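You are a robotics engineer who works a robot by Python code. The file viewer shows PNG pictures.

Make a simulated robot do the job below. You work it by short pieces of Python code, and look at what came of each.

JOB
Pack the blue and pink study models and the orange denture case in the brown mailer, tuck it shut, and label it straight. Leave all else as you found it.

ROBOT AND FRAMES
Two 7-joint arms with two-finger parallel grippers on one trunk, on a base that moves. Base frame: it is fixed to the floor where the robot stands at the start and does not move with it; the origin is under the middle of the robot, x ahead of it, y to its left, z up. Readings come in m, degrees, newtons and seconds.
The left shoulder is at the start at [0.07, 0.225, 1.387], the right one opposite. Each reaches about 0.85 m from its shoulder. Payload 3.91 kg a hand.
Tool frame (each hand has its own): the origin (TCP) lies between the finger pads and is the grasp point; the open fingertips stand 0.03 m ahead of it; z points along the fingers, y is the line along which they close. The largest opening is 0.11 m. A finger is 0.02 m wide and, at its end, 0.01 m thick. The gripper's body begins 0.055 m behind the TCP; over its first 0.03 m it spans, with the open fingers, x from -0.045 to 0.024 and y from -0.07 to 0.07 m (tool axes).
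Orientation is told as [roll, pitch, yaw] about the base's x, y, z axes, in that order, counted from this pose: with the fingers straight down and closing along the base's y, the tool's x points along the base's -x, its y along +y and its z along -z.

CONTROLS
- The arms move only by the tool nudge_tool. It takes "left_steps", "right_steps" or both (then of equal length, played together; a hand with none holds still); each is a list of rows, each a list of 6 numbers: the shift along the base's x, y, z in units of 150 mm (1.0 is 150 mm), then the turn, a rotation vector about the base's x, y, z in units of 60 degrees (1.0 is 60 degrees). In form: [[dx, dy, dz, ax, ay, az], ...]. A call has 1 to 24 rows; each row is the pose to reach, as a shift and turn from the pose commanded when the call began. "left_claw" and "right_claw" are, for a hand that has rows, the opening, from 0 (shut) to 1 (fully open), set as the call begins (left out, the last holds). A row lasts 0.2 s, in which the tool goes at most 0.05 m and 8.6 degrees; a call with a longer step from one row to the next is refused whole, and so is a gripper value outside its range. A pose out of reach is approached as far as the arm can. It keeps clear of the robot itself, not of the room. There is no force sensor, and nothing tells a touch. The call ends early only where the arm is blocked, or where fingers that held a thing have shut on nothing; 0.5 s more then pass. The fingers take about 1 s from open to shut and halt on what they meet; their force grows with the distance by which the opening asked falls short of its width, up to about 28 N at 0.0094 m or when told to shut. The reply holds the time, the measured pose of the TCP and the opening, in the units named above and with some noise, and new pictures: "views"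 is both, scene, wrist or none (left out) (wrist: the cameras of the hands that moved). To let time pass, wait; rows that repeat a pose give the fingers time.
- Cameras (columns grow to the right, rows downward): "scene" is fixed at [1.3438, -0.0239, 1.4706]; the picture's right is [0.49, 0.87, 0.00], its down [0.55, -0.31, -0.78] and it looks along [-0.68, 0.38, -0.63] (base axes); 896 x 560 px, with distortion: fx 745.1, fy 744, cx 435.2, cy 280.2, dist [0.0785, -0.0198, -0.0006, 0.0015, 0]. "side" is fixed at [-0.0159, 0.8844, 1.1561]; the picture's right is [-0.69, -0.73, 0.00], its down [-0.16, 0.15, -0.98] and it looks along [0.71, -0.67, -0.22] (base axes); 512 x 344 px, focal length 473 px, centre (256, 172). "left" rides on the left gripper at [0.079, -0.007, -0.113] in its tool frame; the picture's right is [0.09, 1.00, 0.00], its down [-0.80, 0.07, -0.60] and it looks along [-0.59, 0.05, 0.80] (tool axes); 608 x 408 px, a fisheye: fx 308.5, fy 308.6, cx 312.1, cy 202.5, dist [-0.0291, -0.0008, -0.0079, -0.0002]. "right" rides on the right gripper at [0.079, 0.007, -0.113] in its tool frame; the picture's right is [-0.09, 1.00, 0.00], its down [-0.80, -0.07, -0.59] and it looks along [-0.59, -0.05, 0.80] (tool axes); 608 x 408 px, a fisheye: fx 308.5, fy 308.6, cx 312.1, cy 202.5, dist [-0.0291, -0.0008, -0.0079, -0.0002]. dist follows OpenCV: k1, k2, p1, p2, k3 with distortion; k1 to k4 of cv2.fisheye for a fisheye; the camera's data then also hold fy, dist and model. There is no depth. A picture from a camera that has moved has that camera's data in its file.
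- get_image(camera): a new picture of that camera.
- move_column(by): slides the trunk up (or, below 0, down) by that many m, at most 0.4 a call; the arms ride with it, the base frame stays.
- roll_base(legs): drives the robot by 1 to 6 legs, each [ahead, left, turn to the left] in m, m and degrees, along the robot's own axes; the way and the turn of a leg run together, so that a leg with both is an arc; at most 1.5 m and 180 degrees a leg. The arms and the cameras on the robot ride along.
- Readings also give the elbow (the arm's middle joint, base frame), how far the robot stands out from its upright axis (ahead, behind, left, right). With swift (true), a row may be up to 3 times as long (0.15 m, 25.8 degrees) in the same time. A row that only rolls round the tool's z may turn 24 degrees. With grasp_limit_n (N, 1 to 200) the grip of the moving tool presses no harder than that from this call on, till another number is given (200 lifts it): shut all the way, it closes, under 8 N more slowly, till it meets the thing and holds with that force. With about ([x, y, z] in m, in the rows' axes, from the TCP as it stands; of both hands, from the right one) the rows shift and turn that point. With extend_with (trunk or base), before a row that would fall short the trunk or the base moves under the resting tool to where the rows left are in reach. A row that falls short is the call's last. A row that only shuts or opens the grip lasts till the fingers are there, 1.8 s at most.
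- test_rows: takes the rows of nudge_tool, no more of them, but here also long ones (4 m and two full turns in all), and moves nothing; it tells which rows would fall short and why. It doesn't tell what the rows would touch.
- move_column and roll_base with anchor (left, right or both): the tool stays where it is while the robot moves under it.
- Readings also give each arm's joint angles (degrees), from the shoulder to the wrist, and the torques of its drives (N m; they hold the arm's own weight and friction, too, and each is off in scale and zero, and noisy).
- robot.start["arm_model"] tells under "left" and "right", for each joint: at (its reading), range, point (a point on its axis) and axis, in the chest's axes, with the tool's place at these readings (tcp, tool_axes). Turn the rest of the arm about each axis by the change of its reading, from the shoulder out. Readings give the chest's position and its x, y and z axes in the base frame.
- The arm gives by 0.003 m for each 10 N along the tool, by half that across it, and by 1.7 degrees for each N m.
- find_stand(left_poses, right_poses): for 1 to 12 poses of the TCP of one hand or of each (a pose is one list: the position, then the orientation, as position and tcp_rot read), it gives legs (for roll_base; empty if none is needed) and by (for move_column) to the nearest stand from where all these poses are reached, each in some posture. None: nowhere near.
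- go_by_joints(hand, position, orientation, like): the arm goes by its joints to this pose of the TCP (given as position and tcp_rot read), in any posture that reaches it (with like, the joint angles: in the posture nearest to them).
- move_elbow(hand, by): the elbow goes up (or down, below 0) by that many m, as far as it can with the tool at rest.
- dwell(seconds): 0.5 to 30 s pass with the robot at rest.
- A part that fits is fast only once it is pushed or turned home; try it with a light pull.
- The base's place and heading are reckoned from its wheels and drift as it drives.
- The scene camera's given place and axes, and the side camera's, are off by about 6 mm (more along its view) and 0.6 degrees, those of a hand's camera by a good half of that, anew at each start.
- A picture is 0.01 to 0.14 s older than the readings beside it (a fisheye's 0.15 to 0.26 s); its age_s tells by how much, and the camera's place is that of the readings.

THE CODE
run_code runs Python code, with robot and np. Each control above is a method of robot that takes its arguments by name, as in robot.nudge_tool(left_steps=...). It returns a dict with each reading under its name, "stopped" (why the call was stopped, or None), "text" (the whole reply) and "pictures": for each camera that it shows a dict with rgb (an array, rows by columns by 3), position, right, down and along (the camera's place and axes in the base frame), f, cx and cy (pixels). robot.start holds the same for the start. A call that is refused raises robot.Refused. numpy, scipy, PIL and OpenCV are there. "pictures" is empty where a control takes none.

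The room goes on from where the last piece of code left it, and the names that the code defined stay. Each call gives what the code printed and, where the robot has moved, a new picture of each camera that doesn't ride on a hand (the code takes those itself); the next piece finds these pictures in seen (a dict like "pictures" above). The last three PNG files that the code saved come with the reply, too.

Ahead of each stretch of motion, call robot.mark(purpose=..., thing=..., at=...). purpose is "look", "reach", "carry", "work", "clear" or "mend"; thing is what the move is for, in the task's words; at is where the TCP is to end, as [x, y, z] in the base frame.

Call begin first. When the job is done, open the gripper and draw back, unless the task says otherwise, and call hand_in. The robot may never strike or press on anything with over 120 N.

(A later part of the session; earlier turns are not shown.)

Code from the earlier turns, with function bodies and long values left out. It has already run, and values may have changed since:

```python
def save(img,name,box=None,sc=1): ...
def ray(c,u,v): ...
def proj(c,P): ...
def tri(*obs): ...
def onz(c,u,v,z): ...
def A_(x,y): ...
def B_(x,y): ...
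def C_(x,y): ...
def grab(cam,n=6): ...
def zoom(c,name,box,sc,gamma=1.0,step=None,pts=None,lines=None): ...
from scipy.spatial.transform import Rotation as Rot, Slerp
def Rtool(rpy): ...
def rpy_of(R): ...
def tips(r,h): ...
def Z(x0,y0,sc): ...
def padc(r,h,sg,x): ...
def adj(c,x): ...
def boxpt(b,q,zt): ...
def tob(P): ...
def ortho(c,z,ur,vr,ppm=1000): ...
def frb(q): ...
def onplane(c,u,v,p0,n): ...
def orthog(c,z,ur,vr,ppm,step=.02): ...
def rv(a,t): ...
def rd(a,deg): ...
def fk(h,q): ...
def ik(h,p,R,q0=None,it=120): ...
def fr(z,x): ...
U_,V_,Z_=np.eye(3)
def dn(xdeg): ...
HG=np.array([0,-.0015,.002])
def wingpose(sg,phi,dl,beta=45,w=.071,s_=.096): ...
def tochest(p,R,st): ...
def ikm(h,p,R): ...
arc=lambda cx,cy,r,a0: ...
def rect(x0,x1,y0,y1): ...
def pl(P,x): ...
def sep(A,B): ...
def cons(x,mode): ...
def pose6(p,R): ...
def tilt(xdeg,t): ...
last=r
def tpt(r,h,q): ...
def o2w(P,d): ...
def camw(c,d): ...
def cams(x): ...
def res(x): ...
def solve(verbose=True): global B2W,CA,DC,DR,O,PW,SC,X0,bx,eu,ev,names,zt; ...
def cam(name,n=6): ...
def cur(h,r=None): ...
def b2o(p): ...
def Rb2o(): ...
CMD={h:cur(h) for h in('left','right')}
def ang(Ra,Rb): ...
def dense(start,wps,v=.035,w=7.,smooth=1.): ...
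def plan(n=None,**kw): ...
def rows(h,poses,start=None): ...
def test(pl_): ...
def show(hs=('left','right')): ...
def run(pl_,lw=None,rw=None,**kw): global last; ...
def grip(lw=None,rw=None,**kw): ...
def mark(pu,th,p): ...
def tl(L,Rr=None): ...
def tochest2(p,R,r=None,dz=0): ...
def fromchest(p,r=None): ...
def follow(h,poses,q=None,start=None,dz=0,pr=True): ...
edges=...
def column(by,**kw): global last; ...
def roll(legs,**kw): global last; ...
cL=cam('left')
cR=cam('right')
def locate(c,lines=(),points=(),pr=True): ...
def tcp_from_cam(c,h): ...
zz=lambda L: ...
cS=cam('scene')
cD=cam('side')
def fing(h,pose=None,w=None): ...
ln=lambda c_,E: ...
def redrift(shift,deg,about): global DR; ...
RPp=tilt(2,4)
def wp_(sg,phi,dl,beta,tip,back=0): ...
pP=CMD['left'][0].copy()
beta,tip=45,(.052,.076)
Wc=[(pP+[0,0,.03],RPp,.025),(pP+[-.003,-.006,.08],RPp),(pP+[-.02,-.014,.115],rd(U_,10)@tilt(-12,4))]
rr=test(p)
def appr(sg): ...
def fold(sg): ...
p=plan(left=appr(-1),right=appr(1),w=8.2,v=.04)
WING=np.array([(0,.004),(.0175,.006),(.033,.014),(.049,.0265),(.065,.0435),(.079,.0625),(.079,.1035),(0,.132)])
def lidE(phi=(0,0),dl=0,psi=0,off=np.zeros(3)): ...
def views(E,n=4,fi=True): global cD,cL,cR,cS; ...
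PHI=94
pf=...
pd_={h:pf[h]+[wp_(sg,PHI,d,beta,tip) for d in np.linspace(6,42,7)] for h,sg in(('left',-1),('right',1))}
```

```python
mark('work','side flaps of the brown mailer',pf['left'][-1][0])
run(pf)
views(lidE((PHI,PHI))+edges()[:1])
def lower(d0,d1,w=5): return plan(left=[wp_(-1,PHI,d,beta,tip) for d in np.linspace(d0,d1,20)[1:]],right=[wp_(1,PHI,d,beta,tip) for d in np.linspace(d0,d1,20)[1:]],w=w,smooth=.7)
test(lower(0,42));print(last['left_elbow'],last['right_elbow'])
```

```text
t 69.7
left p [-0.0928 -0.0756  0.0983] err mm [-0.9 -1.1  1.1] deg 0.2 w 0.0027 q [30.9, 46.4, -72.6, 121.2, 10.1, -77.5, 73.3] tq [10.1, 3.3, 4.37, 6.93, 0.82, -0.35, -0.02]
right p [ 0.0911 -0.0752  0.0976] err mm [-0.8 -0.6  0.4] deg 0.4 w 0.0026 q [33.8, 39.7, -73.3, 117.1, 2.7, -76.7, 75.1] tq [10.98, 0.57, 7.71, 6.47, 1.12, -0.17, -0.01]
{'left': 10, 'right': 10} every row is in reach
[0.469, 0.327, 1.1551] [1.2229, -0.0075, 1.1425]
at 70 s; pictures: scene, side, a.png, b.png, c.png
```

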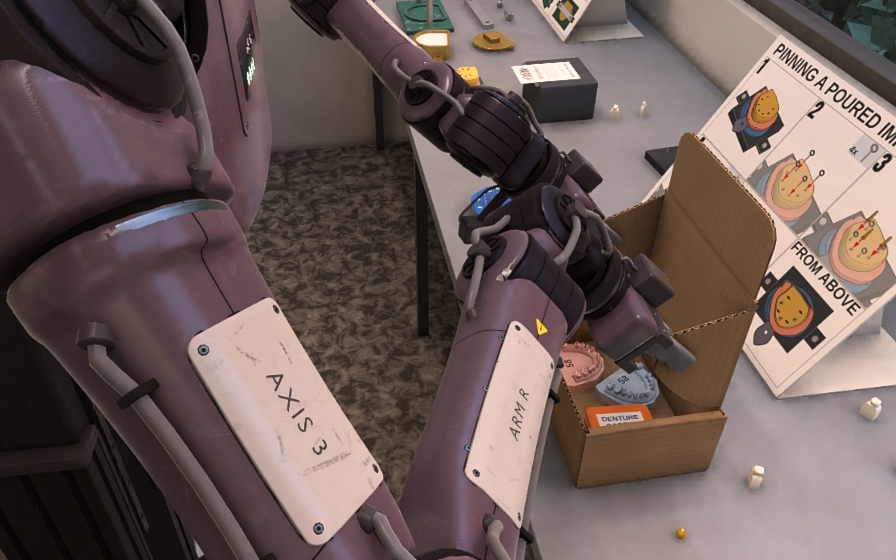

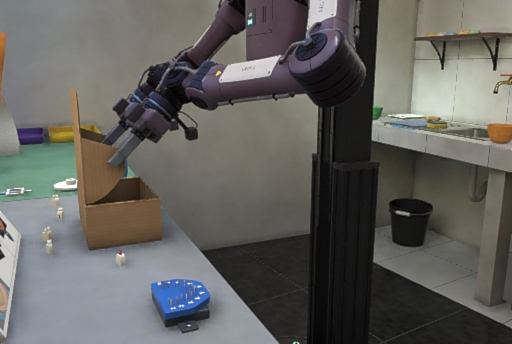

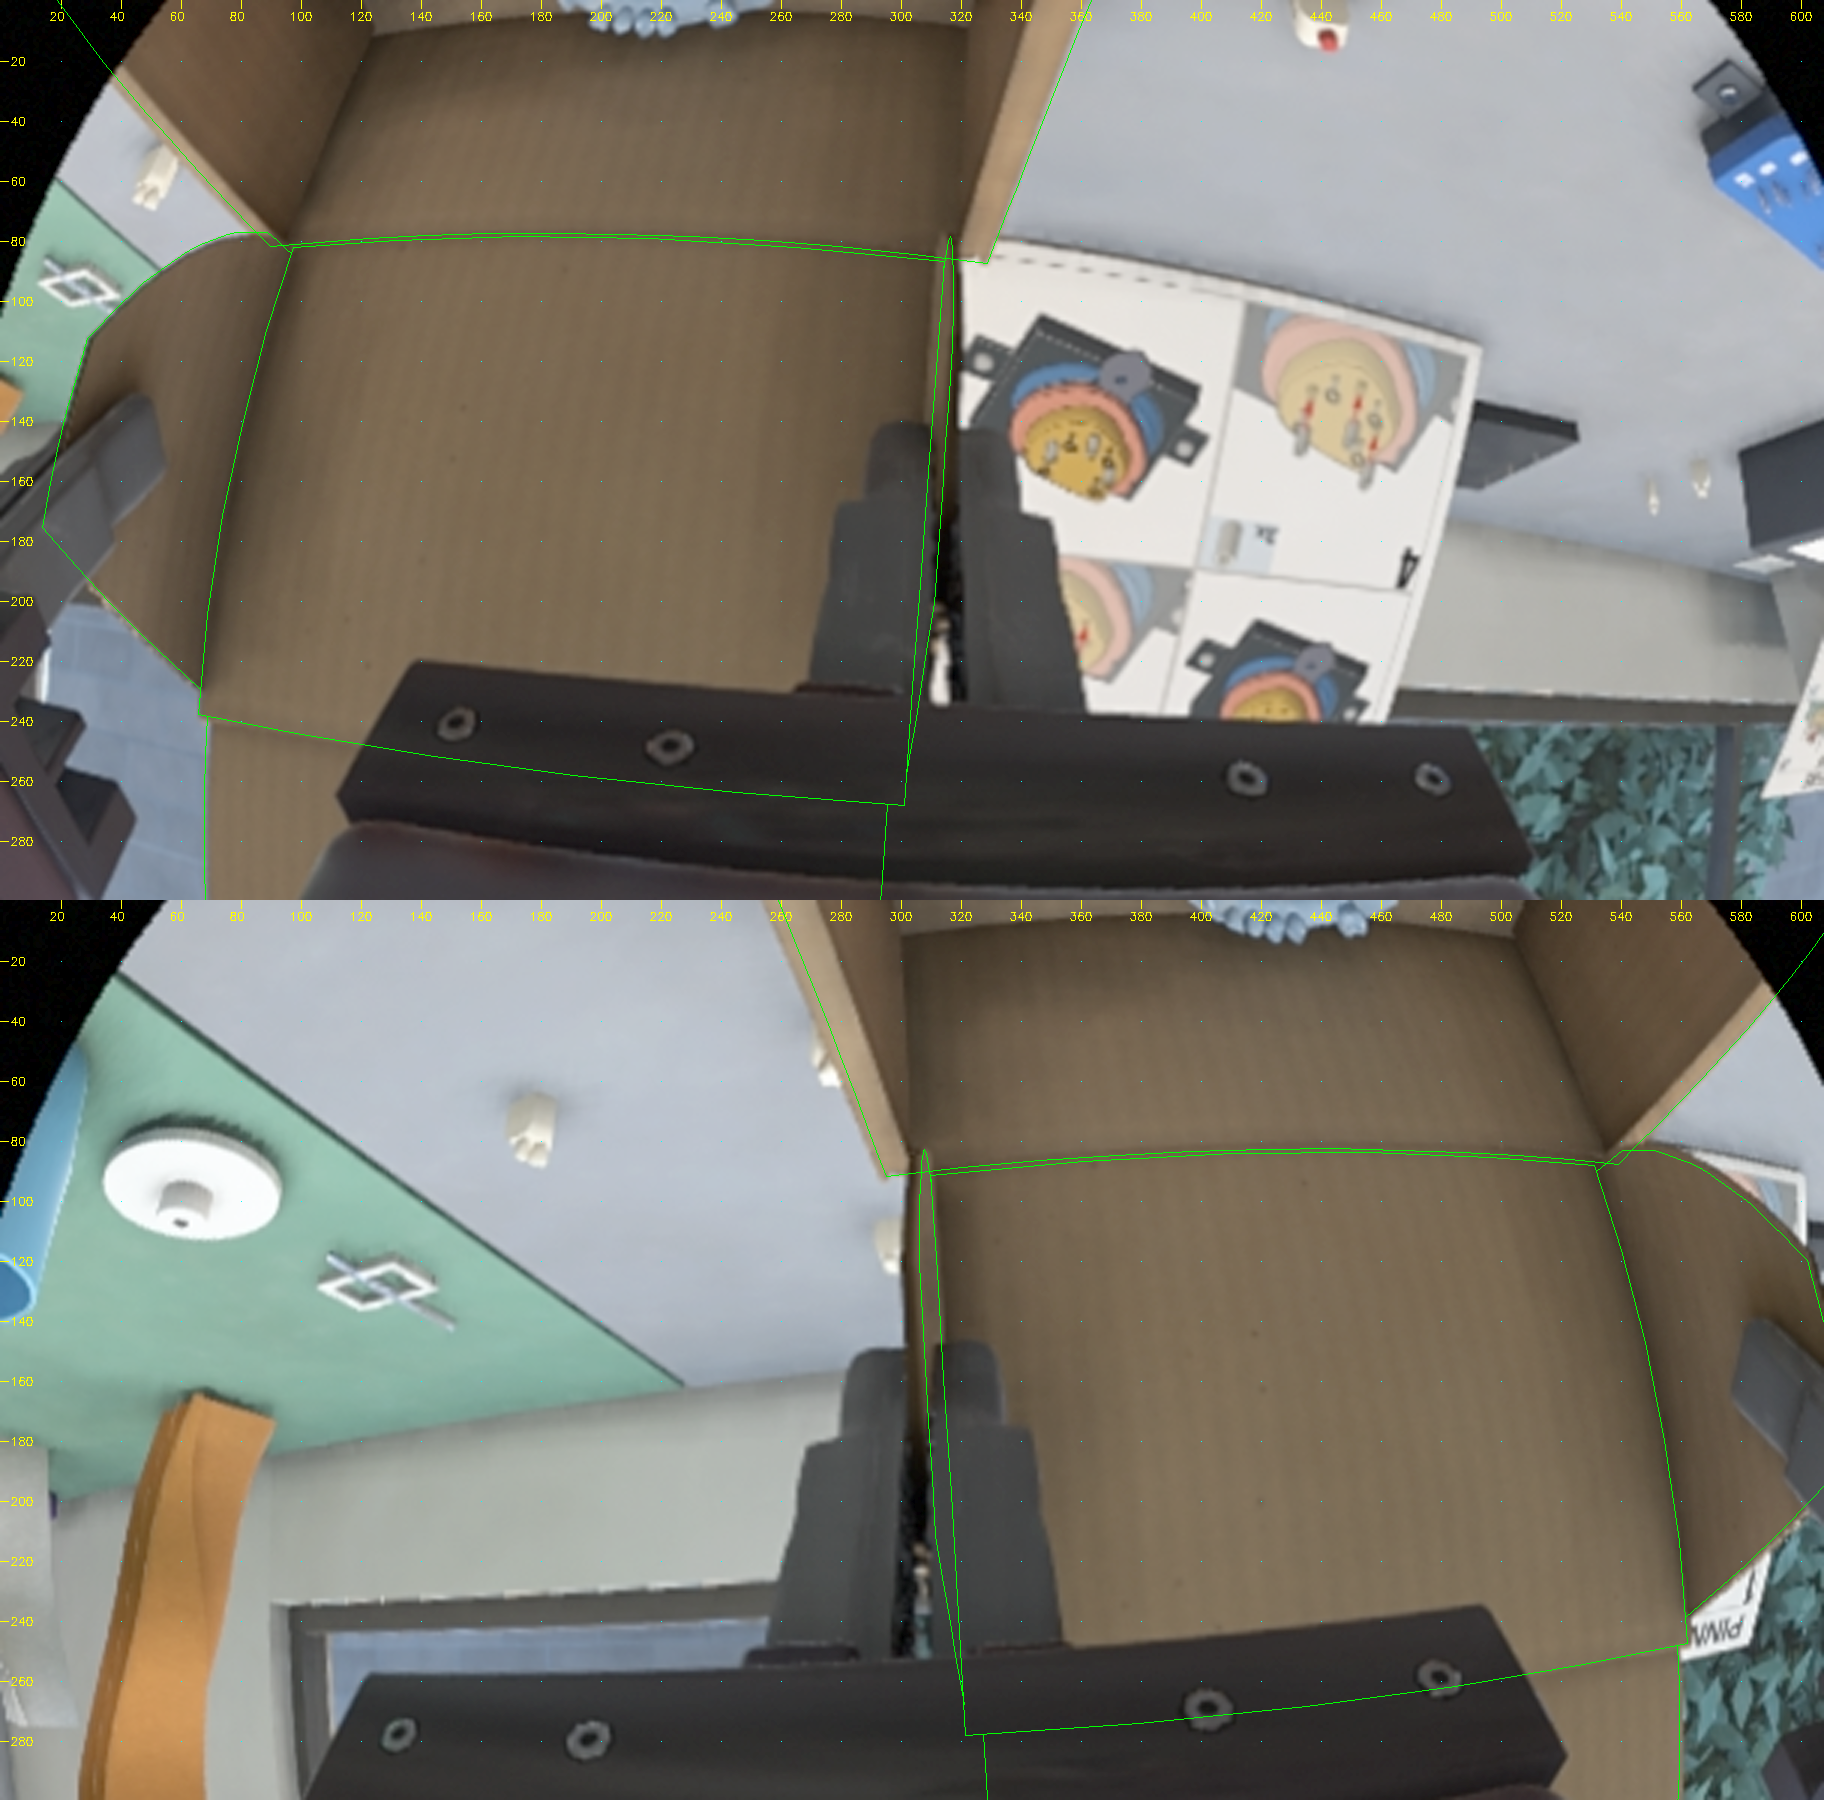

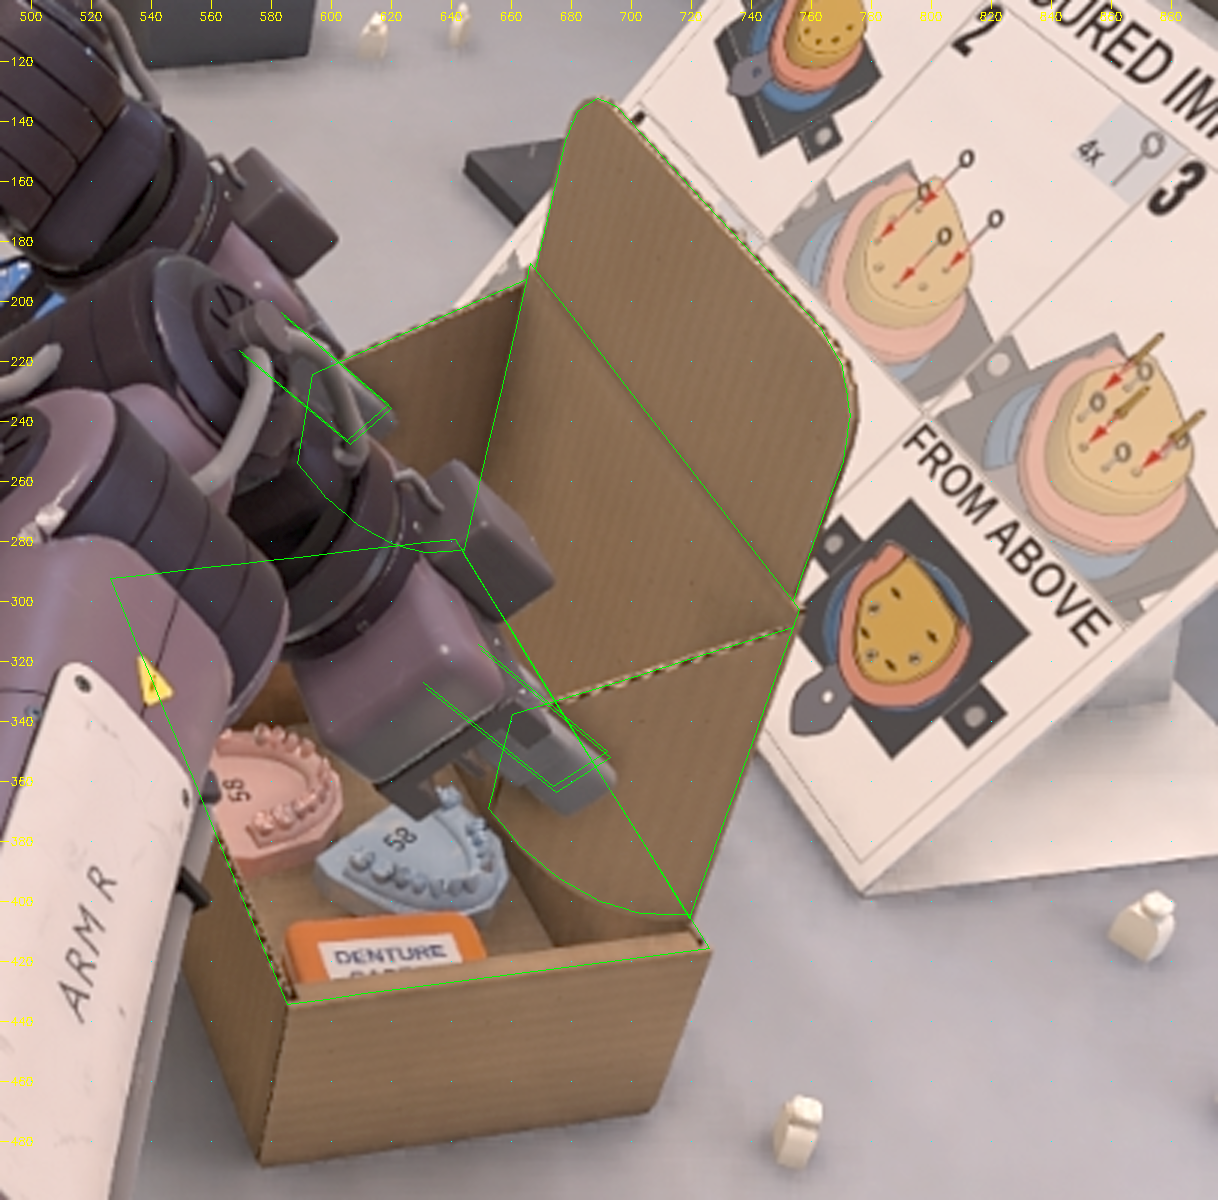

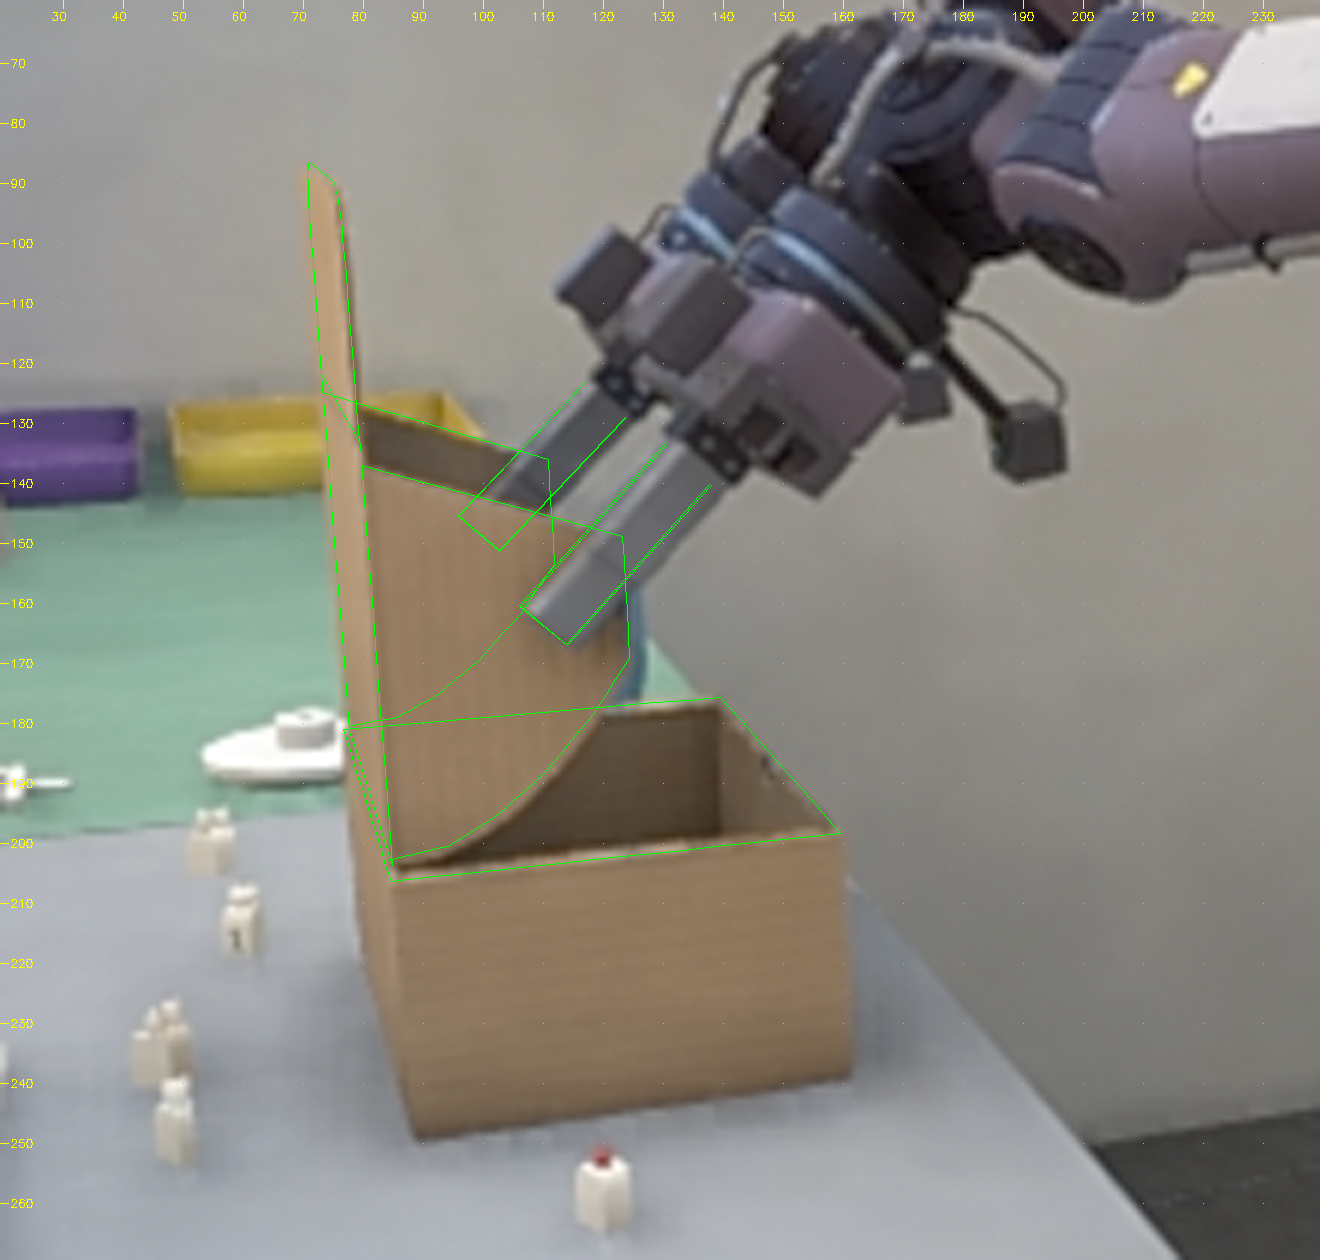

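```python
test(lower(0,50));test(lower(0,46))
def swivel(h,q,pose,dz):
    q=np.array(q,float);pc,Rc=tochest2(*pose);z0=fk(h,q)[3][3][2]
    for t in np.linspace(0,1,30):
        for k in range(3):
            pp,RR,ax,pt=fk(h,q);e=np.r_[pc-pp,.3*Rot.from_matrix(Rc@RR.T).as_rotvec(),z0+t*dz-pt[3][2]]
            Je=np.cross(ax,pt[3]-pt)[:,2]*[1,1,1,0,0,0,0]
            J=np.r_[np.cross(ax,pp-pt).T,.3*ax.T,Je[None]];q+=np.degrees(J.T@np.linalg.solve(J@J.T+1e-5*np.eye(7),e))
    return q
for h,sg in(('left',-1),('right',1)):
    for dz in(0,-.06,-.09):
        q=swivel(h,last[h+'_joint angles'],CMD[h],dz);print(h,dz,np.round(q))
        follow(h,[wp_(sg,PHI,d,beta,tip) for d in(10,20,30,43)],q=q)
```

```text
{'left': 12, 'right': 12} every row is in reach
{'left': 11, 'right': 11} every row is in reach
left 0 [ 31.  46. -72. 120.   7. -77.  76.]
   [-0.092 -0.09   0.083] [  73.   39. -130.  119.   35.  -80.   90.] e 0.0000 elbow [-0.38 -0.23  0.37]
   [-0.092 -0.103  0.066] [  87.   21. -147.  116.    3.  -90.  143.] e 0.0010 elbow [-0.3  -0.18  0.42]
   [-0.092 -0.112  0.048] [  80.   13. -147.  109.  -19. -101.  168.] e 0.0000 elbow [-0.26 -0.18  0.38]
   [-0.092 -0.12   0.022] [  69.    7. -147.   96.  -21. -113.  172.] e 0.0188 elbow [-0.23 -0.19  0.33]
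left -0.06 [ 16.  34. -65. 117.  56. -73.  20.]
   [-0.092 -0.09   0.083] [ 19.  35. -78. 115.  72. -59.  17.] e 0.0000 elbow [-0.37 -0.38  0.21]
   [-0.092 -0.103  0.066] [ 16.  34. -83. 110.  78. -43.  19.] e 0.0000 elbow [-0.37 -0.39  0.2 ]
   [-0.092 -0.112  0.048] [ 14.  31. -87. 101.  82. -30.  24.] e 0.0000 elbow [-0.35 -0.4   0.19]
   [-0.092 -0.12   0.022] [  8.  24. -84.  84.  84. -11.  33.] e 0.0000 elbow [-0.32 -0.42  0.17]
left -0.09 [  7.  25. -55. 116.  64. -67.   0.]
   [-0.092 -0.09   0.083] [  2.  27. -59. 116.  65. -50.   6.] e 0.0000 elbow [-0.34 -0.44  0.18]
   [-0.092 -0.103  0.066] [ -1.  29. -64. 111.  67. -34.  12.] e 0.0000 elbow [-0.35 -0.46  0.18]
   [-0.092 -0.112  0.048] [ -2.  28. -67. 103.  70. -19.  18.] e 0.0000 elbow [-0.34 -0.46  0.18]
   [-0.092 -0.12   0.022] [ -2.  22. -70.  87.  75.  -1.  28.] e 0.0000 elbow [-0.32 -0.47  0.17]
right 0 [ 35.  39. -73. 116.   0. -77.  78.]
   [ 0.092 -0.09   0.083] [  68.   35. -121.  115.   26.  -78.   91.] e 0.0000 elbow [ 0.4  -0.27  0.35]
   [ 0.092 -0.103  0.066] [  85.   16. -145.  113.   10.  -87.  134.] e 0.0004 elbow [ 0.32 -0.21  0.41]
   [ 0.092 -0.112  0.048] [  81.    7. -147.  106.  -16.  -98.  164.] e 0.0002 elbow [ 0.27 -0.2   0.39]
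   [ 0.092 -0.12   0.022] [  70.    1. -147.   93.  -23. -110.  172.] e 0.0188 elbow [ 0.24 -0.21  0.33]
right -0.06 [ 19.  27. -66. 113.  53. -72.  17.]
   [ 0.092 -0.09   0.083] [ 20.  29. -78. 111.  66. -58.  17.] e 0.0000 elbow [ 0.37 -0.4   0.2 ]
   [ 0.092 -0.103  0.066] [ 18.  29. -84. 107.  73. -43.  19.] e 0.0000 elbow [ 0.36 -0.41  0.19]
   [ 0.092 -0.112  0.048] [ 16.  27. -88.  98.  77. -29.  24.] e 0.0000 elbow [ 0.35 -0.42  0.19]
   [ 0.092 -0.12   0.022] [ 13.  21. -90.  81.  83. -13.  33.] e 0.0000 elbow [ 0.32 -0.43  0.17]
right -0.09 [  8.  16. -55. 112.  62. -65.  -6.]
   [ 0.092 -0.09   0.083] [  2.  20. -58. 112.  60. -48.   2.] e 0.0000 elbow [ 0.32 -0.47  0.16]
   [ 0.092 -0.103  0.066] [ -1.  22. -62. 108.  60. -32.   8.] e 0.0000 elbow [ 0.33 -0.49  0.17]
   [ 0.092 -0.112  0.048] [ -2.  22. -65. 101.  63. -17.  15.] e 0.0000 elbow [ 0.33 -0.5   0.17]
   [ 0.092 -0.12   0.022] [ -3.  18. -67.  85.  67.   2.  25.] e 0.0000 elbow [ 0.31 -0.5   0.16]
at 70 s; pictures: scene, side
```

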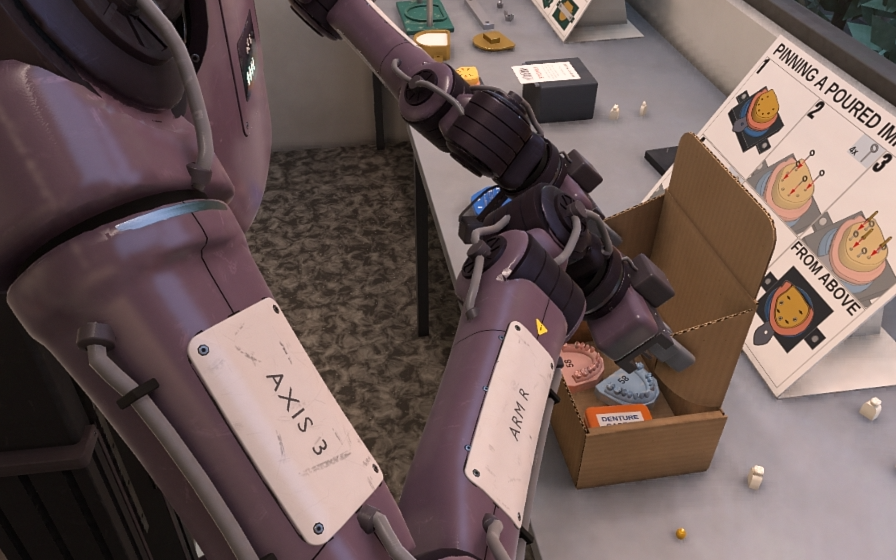

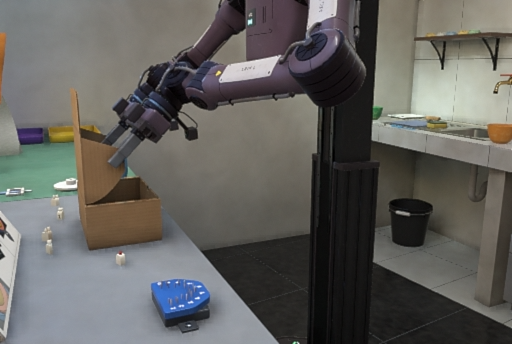

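```python
DL=43
mark('work','lid of the brown mailer',wp_(-1,PHI,DL,beta,tip)[0])
for h in('left','right'):
    last=robot.move_elbow(hand=h,by=-.07);print(last['stopped'],last['clock']);show([h])
p=lower(0,DL);rr=test(p)
if 'every row' in rr['text']:
    run(p)
    views(lidE((PHI,PHI),DL)+edges()[:1])
```

```text
None 71.2
left p [-0.0922 -0.0756  0.0983] err mm [-0.3 -1.1  1.1] deg 0.2 w 0.0027 q [14.3, 31.3, -63.2, 117.5, 62.7, -71.6, 11.0] tq [10.37, 1.13, 3.4, 9.45, 0.17, 0.8, -0.01]
None 72.8
right p [ 0.0916 -0.0748  0.0974] err mm [-0.3 -0.3  0.2] deg 0.3 w 0.0026 q [14.9, 24.2, -62.7, 113.2, 58.5, -70.1, 8.2] tq [8.69, -1.6, 4.71, 8.03, 0.1, 0.65, -0.01]
{'left': 11, 'right': 11} every row is in reach
t 75.9
left p [-0.0942 -0.1217  0.0235] err mm [-2.3 -1.9  1.7] deg 0.5 w 0.0027 q [-5.8, 21.6, -64.6, 88.8, 71.0, 2.1, 25.8] tq [3.3, -0.89, 0.64, 7.64, 0.74, 0.64, 0.01]
right p [ 0.0914 -0.12    0.0229] err mm [-0.5 -0.1  1.1] deg 0.4 w 0.0026 q [0.8, 19.9, -72.5, 85.0, 71.5, -0.8, 27.1] tq [4.92, -2.06, 2.21, 7.23, 0.38, 0.45, -0.03]
at 76 s; pictures: scene, side, a.png, b.png, c.png
```

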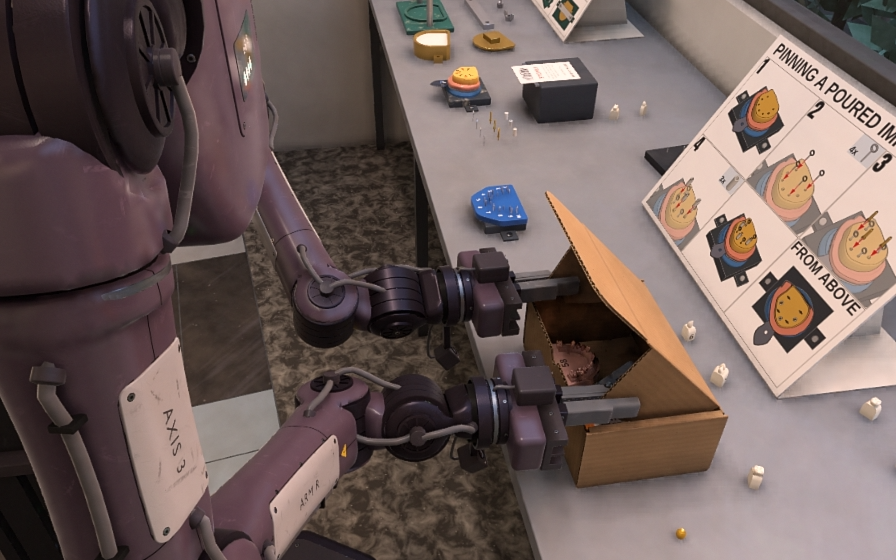

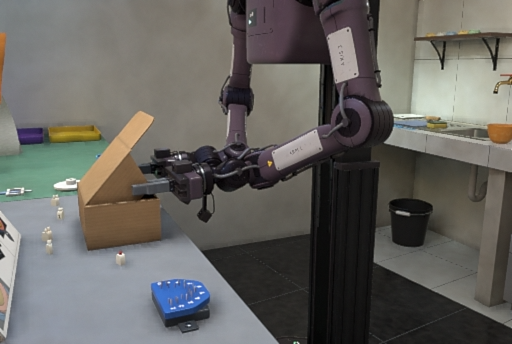

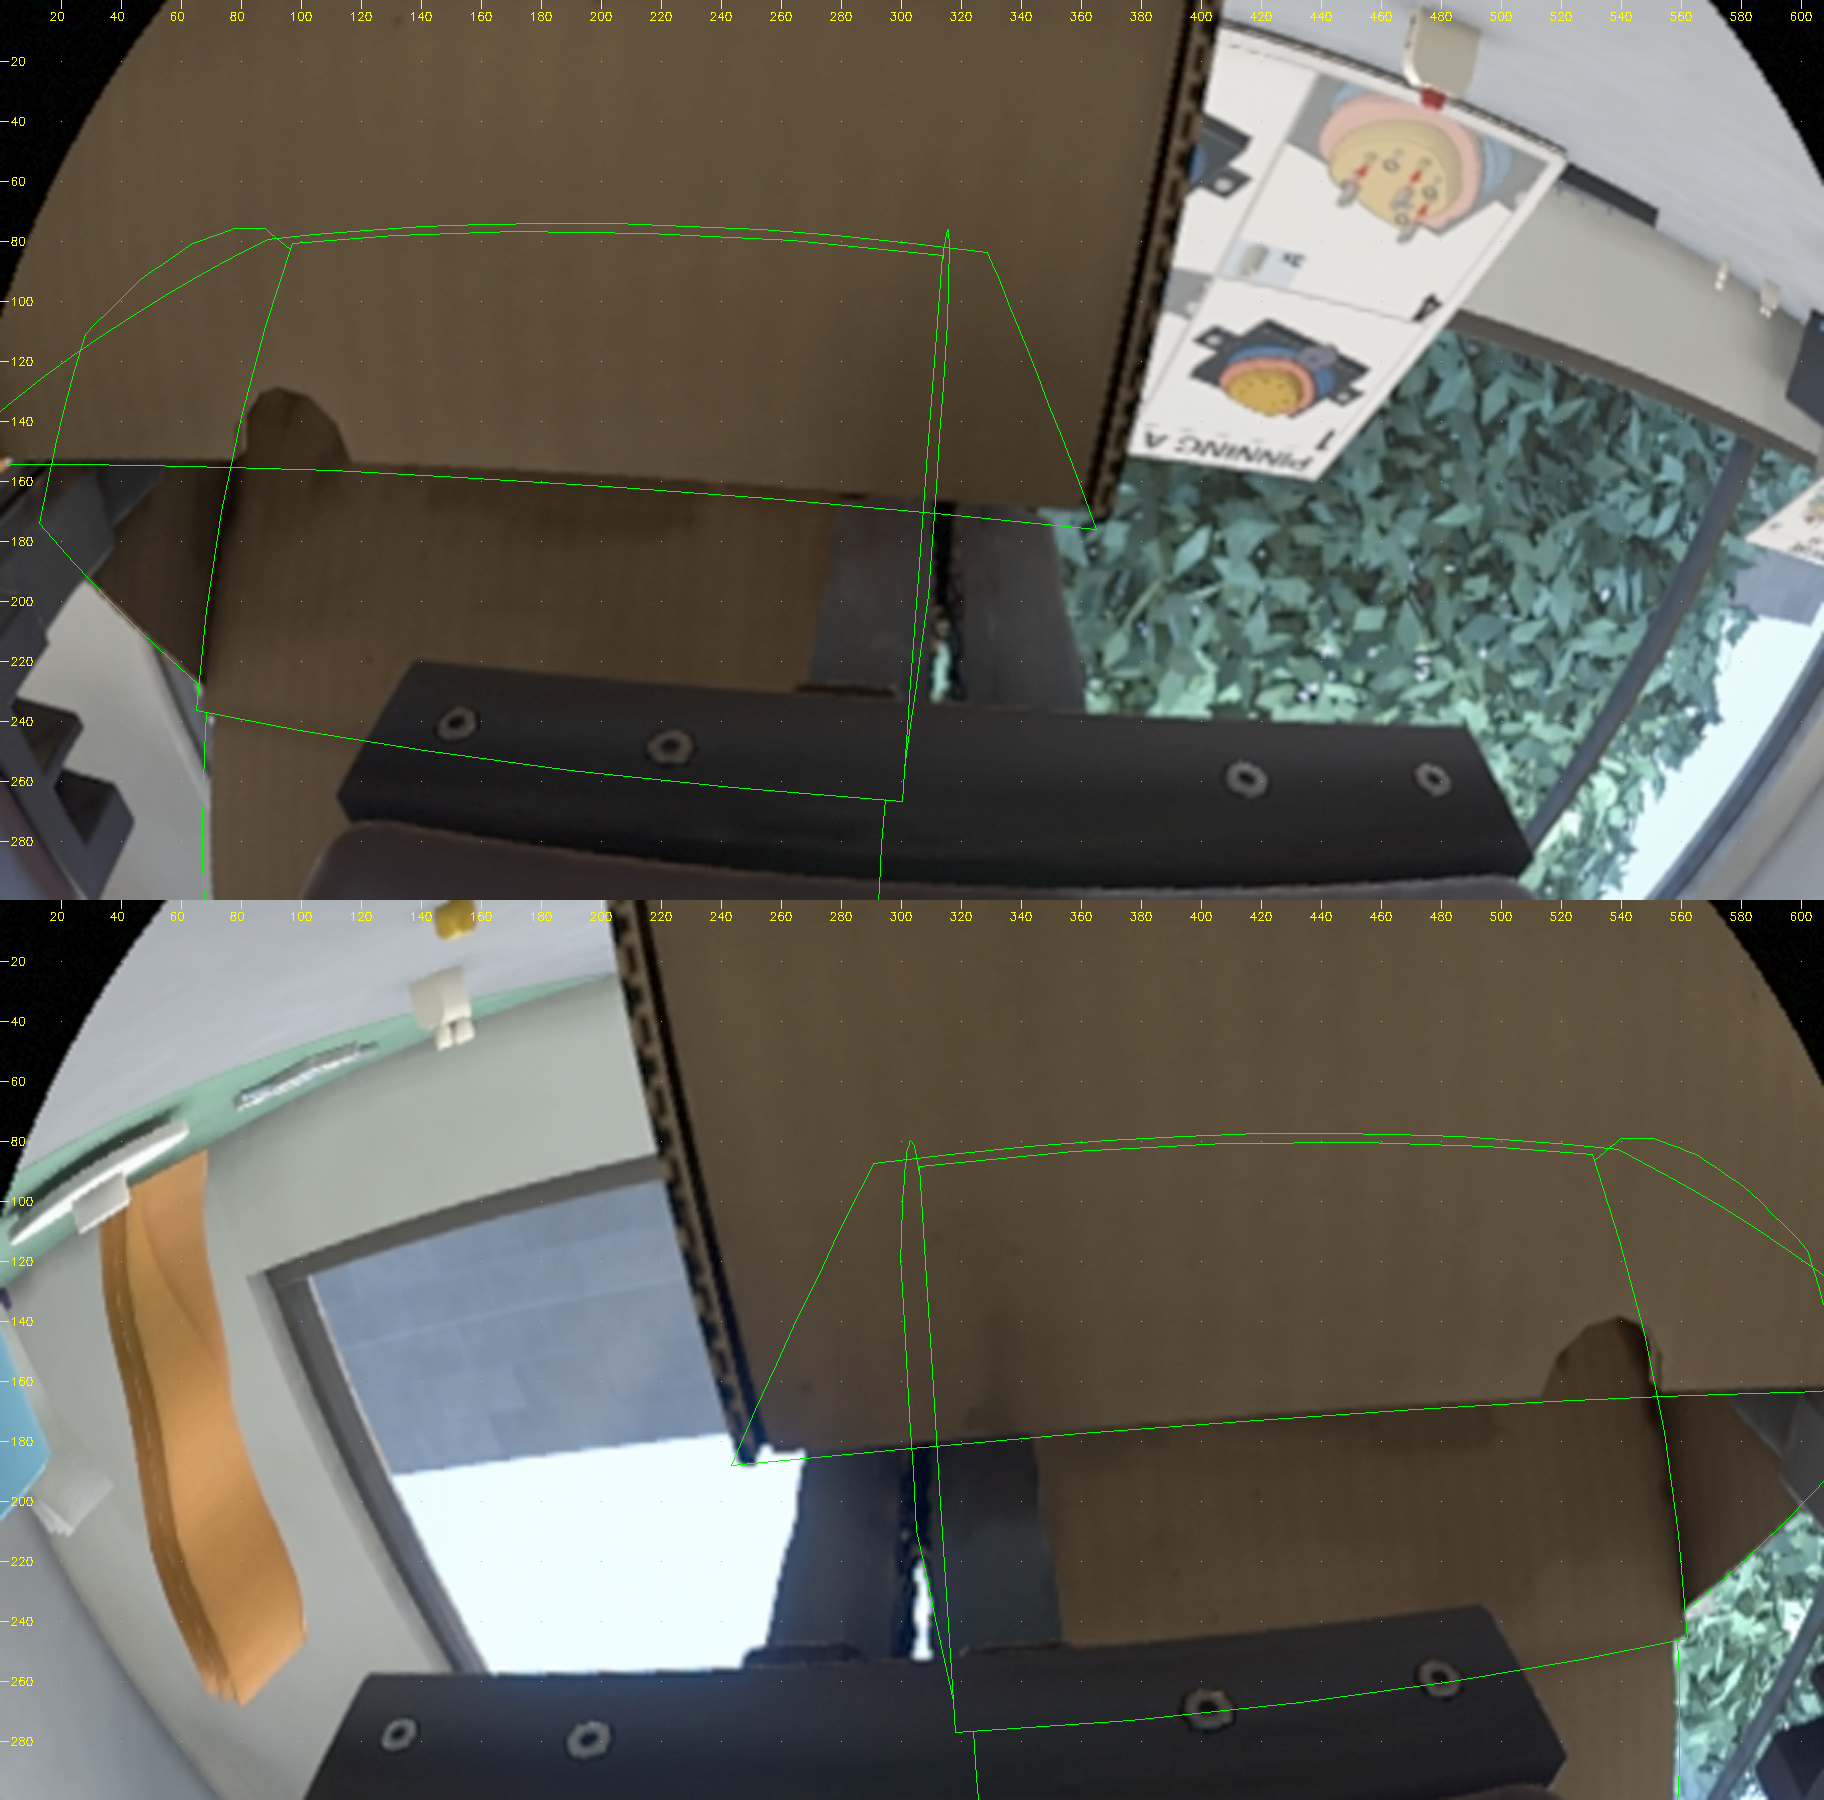

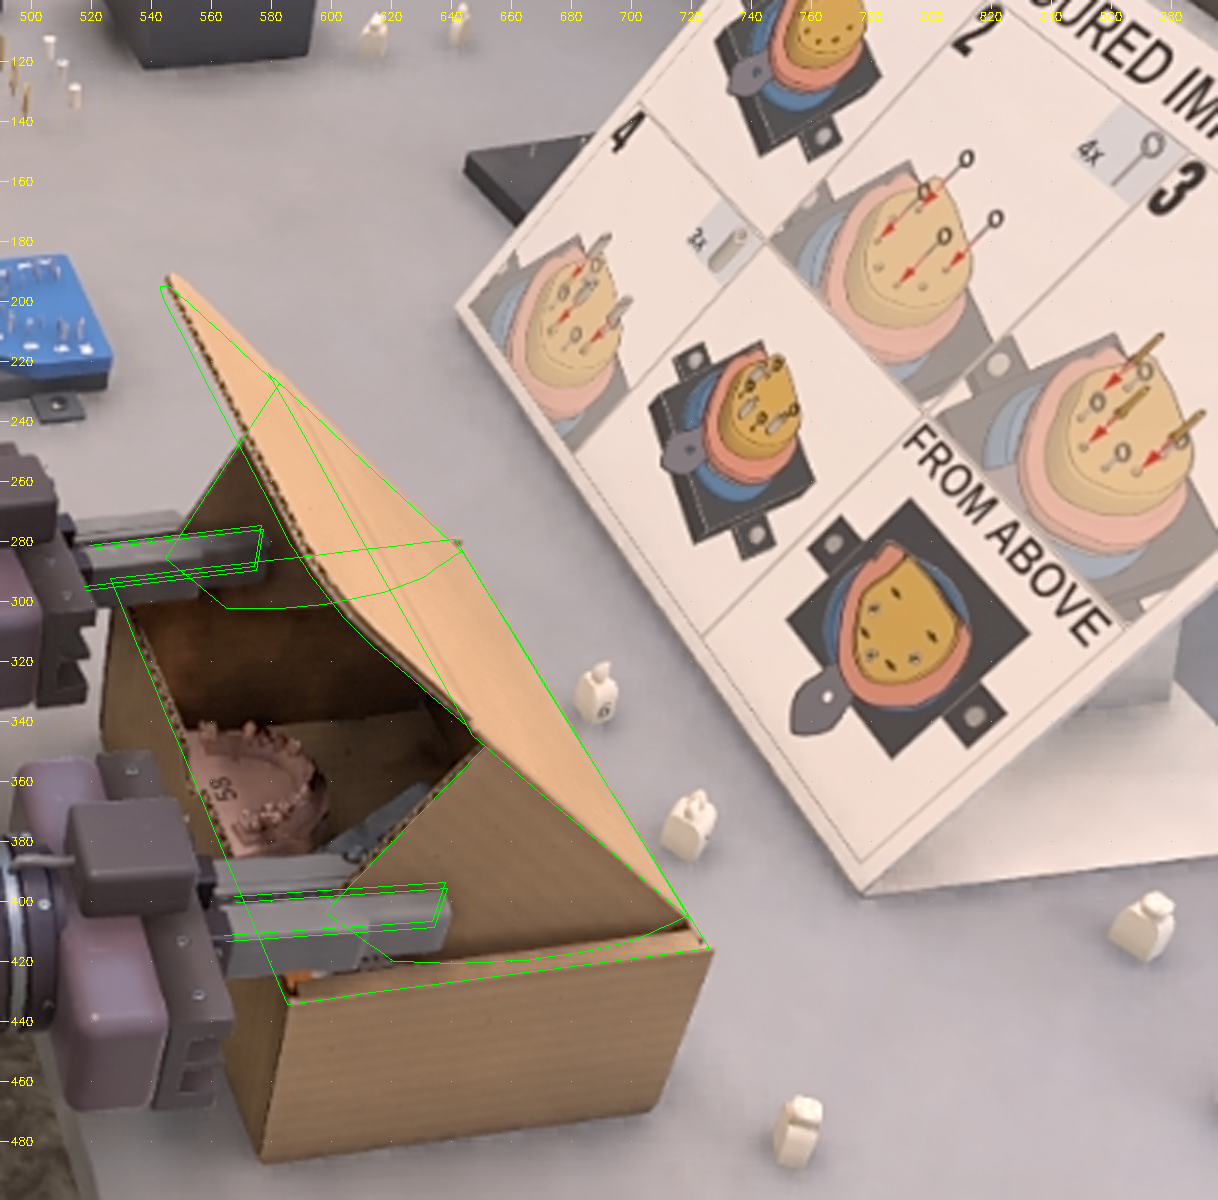

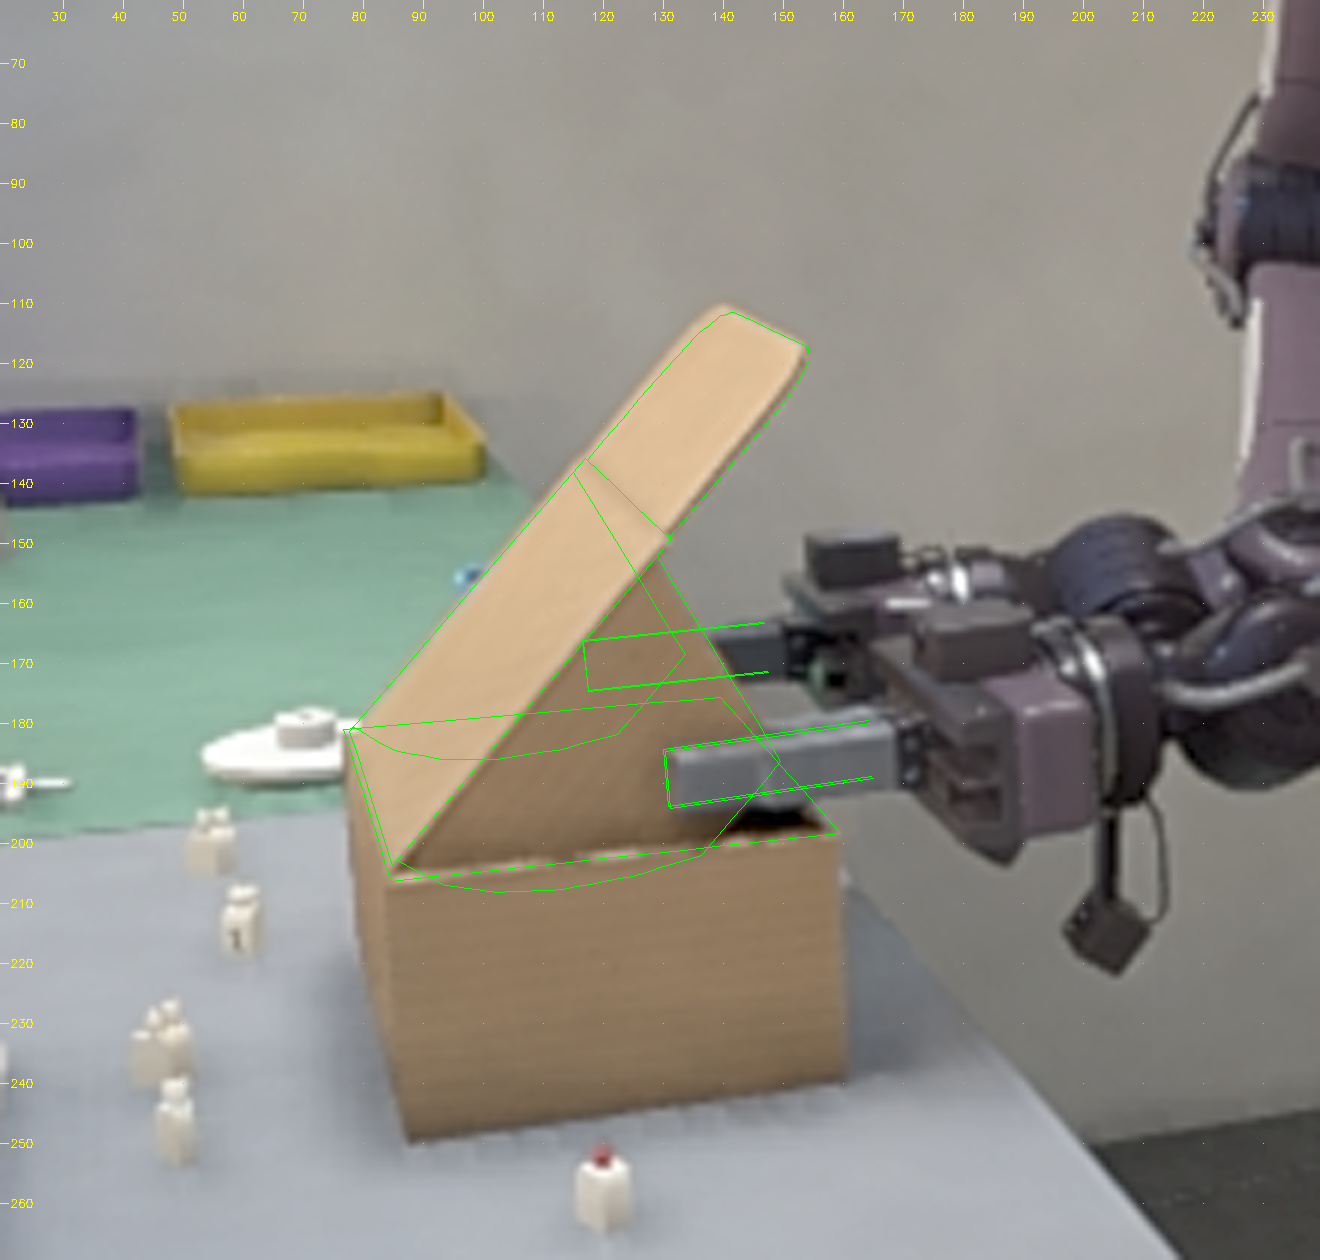

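```python
WF=.05;UF=.015
def hp(th,camx=1): return rd(U_,th)@dn(0 if camx>0 else 180)
def vz(v,z): return np.array([0,v,z])
def flappose(dl,psi,th,gap=.001,clear=0,camx=1,dmax=.047,off=np.zeros(3)):
    a=np.radians(dl+psi);d_=np.radians(dl);t=np.radians(th)
    C=HG+off+.137*vz(-np.sin(d_),np.cos(d_));f=vz(-np.sin(a),np.cos(a));n=vz(np.cos(a),np.sin(a));nl=vz(np.cos(d_),np.sin(d_));e=vz(np.cos(t),np.sin(t));zt_=vz(np.sin(t),-np.cos(t))
    def inner(d): return C+d*f+(.0014+clear+max(0,.009*n@e))*n
    d=dmax
    if psi>60:
        h0=(inner(0)+WF*e-C)@nl-.0014-gap;d=min(dmax+max(0,psi-90)*.001,h0/(-f@nl))
    return inner(d)+WF/2*e-.03*zt_+[UF,0,0],hp(th,camx)
TH=29
p0,R0r=CMD['right']
for camx in(1,-1):
    Wout=[(p0-.08*R0r[:,2]+[0,0,.006],R0r)]
    Rm=Slerp([0,1],Rot.from_matrix([R0r,hp(TH+10,camx)]))(.5).as_matrix()
    Wup=[([.07,-.215,.13],Rm),([.03,-.175,.215],hp(TH+10,camx)),flappose(DL,0,TH,clear=.012,camx=camx,dmax=.062)]
    Wf=[flappose(DL,ps,TH,camx=camx,dmax=.047+.015*max(0,1-ps/50)) for ps in(0,20,40,60,80,90,103)]
    Wt=[flappose(d,109,d-14,camx=camx) for d in(50,57,64)]
    print('camx',camx);test(dict(right=Wout+Wup+Wf+Wt));follow('right',Wout+Wup+Wf+Wt)
```

```text
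camx 1
{'right': 14} right hand would fall short: row 3, 4, 5, 6, 7, 8, 9, 10, 11 (row 3: the arm would meet the robot's body; short by 0.095 m and 48.0 degrees; another posture of the arm reaches the last pose; with extend_with the robot looks for a place from which the rows are in reach)
   [ 0.088 -0.2    0.031] [ -7.  22. -77.  92.  79.   4.  23.] e 0.0000 elbow [ 0.32 -0.52  0.17]
   [ 0.07  -0.215  0.13 ] [ -1.  37. -82. 132.  73. -31. -43.] e 0.0000 elbow [ 0.39 -0.5   0.2 ]
   [ 0.03  -0.175  0.215] [ -24.  -23.  -56.  132.   84.  -35. -161.] e 0.0377 elbow [ 0.09 -0.58  0.2 ]
   [ 0.015 -0.114  0.201] [  -6.  -23.  -42.  115.   84.  -53. -154.] e 0.0736 elbow [ 0.1  -0.5   0.18]
   [ 0.015 -0.122  0.193] [  -8.  -23.  -43.  116.   84.  -51. -154.] e 0.0690 elbow [ 0.1  -0.51  0.18]
   [ 0.015 -0.133  0.174] [ -11.  -23.  -44.  117.   84.  -50. -154.] e 0.0575 elbow [ 0.1  -0.52  0.18]
   [ 0.015 -0.136  0.153] [ -11.  -23.  -44.  115.   84.  -50. -154.] e 0.0449 elbow [ 0.1  -0.52  0.18]
   [ 0.015 -0.134  0.134] [ -10.  -23.  -43.  112.   84.  -51. -152.] e 0.0331 elbow [ 0.1  -0.52  0.18]
   [ 0.015 -0.128  0.116] [  -8.  -23.  -41.  109.   84.  -52. -151.] e 0.0222 elbow [ 0.1  -0.51  0.18]
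   [ 0.015 -0.122  0.11 ] [  -7.  -23.  -40.  107.   84.  -53. -151.] e 0.0183 elbow [ 0.1  -0.5   0.18]
   [ 0.015 -0.115  0.102] [  -5.  -23.  -40.  105.   84.  -54. -150.] e 0.0131 elbow [ 0.1  -0.49  0.18]
   [ 0.015 -0.122  0.084] [ -10.  -18.  -43.  107.   74.  -49. -138.] e 0.0000 elbow [ 0.12 -0.52  0.17]
   [ 0.015 -0.132  0.069] [ -16.  -11.  -45.  109.   62.  -42. -123.] e 0.0000 elbow [ 0.16 -0.55  0.17]
   [ 0.015 -0.139  0.053] [ -19.   -5.  -46.  108.   53.  -33. -112.] e 0.0000 elbow [ 0.18 -0.58  0.17]
camx -1
{'right': 14} right hand would fall short: row 2, 3, 4, 5, 6, 7, 8, 9, 10, 11, 12, 13 (row 2: the arm would meet the robot's body; short by 0.012 m and 5.0 degrees; another posture of the arm reaches the last pose; with extend_with the robot looks for a place from which the rows are in reach)
   [ 0.088 -0.2    0.031] [ -7.  22. -77.  92.  79.   4.  23.] e 0.0000 elbow [ 0.32 -0.52  0.17]
   [ 0.07  -0.215  0.13 ] [-18.   9. -69. 123.  84. -16.  20.] e 0.0000 elbow [ 0.26 -0.58  0.16]
   [ 0.03  -0.175  0.215] [-24. -23. -56. 132.  84. -35.  19.] e 0.0378 elbow [ 0.09 -0.58  0.2 ]
   [ 0.015 -0.114  0.201] [ -6. -23. -42. 115.  84. -53.  26.] e 0.0737 elbow [ 0.1  -0.5   0.18]
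   [ 0.015 -0.122  0.193] [ -8. -23. -43. 116.  84. -51.  26.] e 0.0690 elbow [ 0.1  -0.51  0.18]
   [ 0.015 -0.133  0.174] [-11. -23. -44. 117.  84. -50.  26.] e 0.0575 elbow [ 0.1  -0.52  0.18]
   [ 0.015 -0.136  0.153] [-11. -23. -44. 115.  84. -50.  26.] e 0.0450 elbow [ 0.1  -0.52  0.18]
   [ 0.015 -0.134  0.134] [-10. -23. -43. 112.  84. -51.  28.] e 0.0331 elbow [ 0.1  -0.52  0.18]
   [ 0.015 -0.128  0.116] [ -8. -23. -41. 109.  84. -52.  29.] e 0.0222 elbow [ 0.1  -0.51  0.18]
   [ 0.015 -0.122  0.11 ] [ -7. -23. -40. 107.  84. -53.  30.] e 0.0183 elbow [ 0.1  -0.5   0.18]
   [ 0.015 -0.115  0.102] [ -5. -23. -40. 105.  84. -54.  30.] e 0.0131 elbow [ 0.1  -0.49  0.18]
   [ 0.015 -0.122  0.084] [-10. -18. -43. 107.  74. -49.  42.] e 0.0000 elbow [ 0.12 -0.52  0.17]
   [ 0.015 -0.132  0.069] [-16. -11. -45. 109.  62. -42.  57.] e 0.0000 elbow [ 0.16 -0.55  0.17]
   [ 0.015 -0.139  0.053] [-19.  -5. -47. 108.  53. -33.  68.] e 0.0000 elbow [ 0.18 -0.58  0.17]
at 76 s; pictures: scene, side
```

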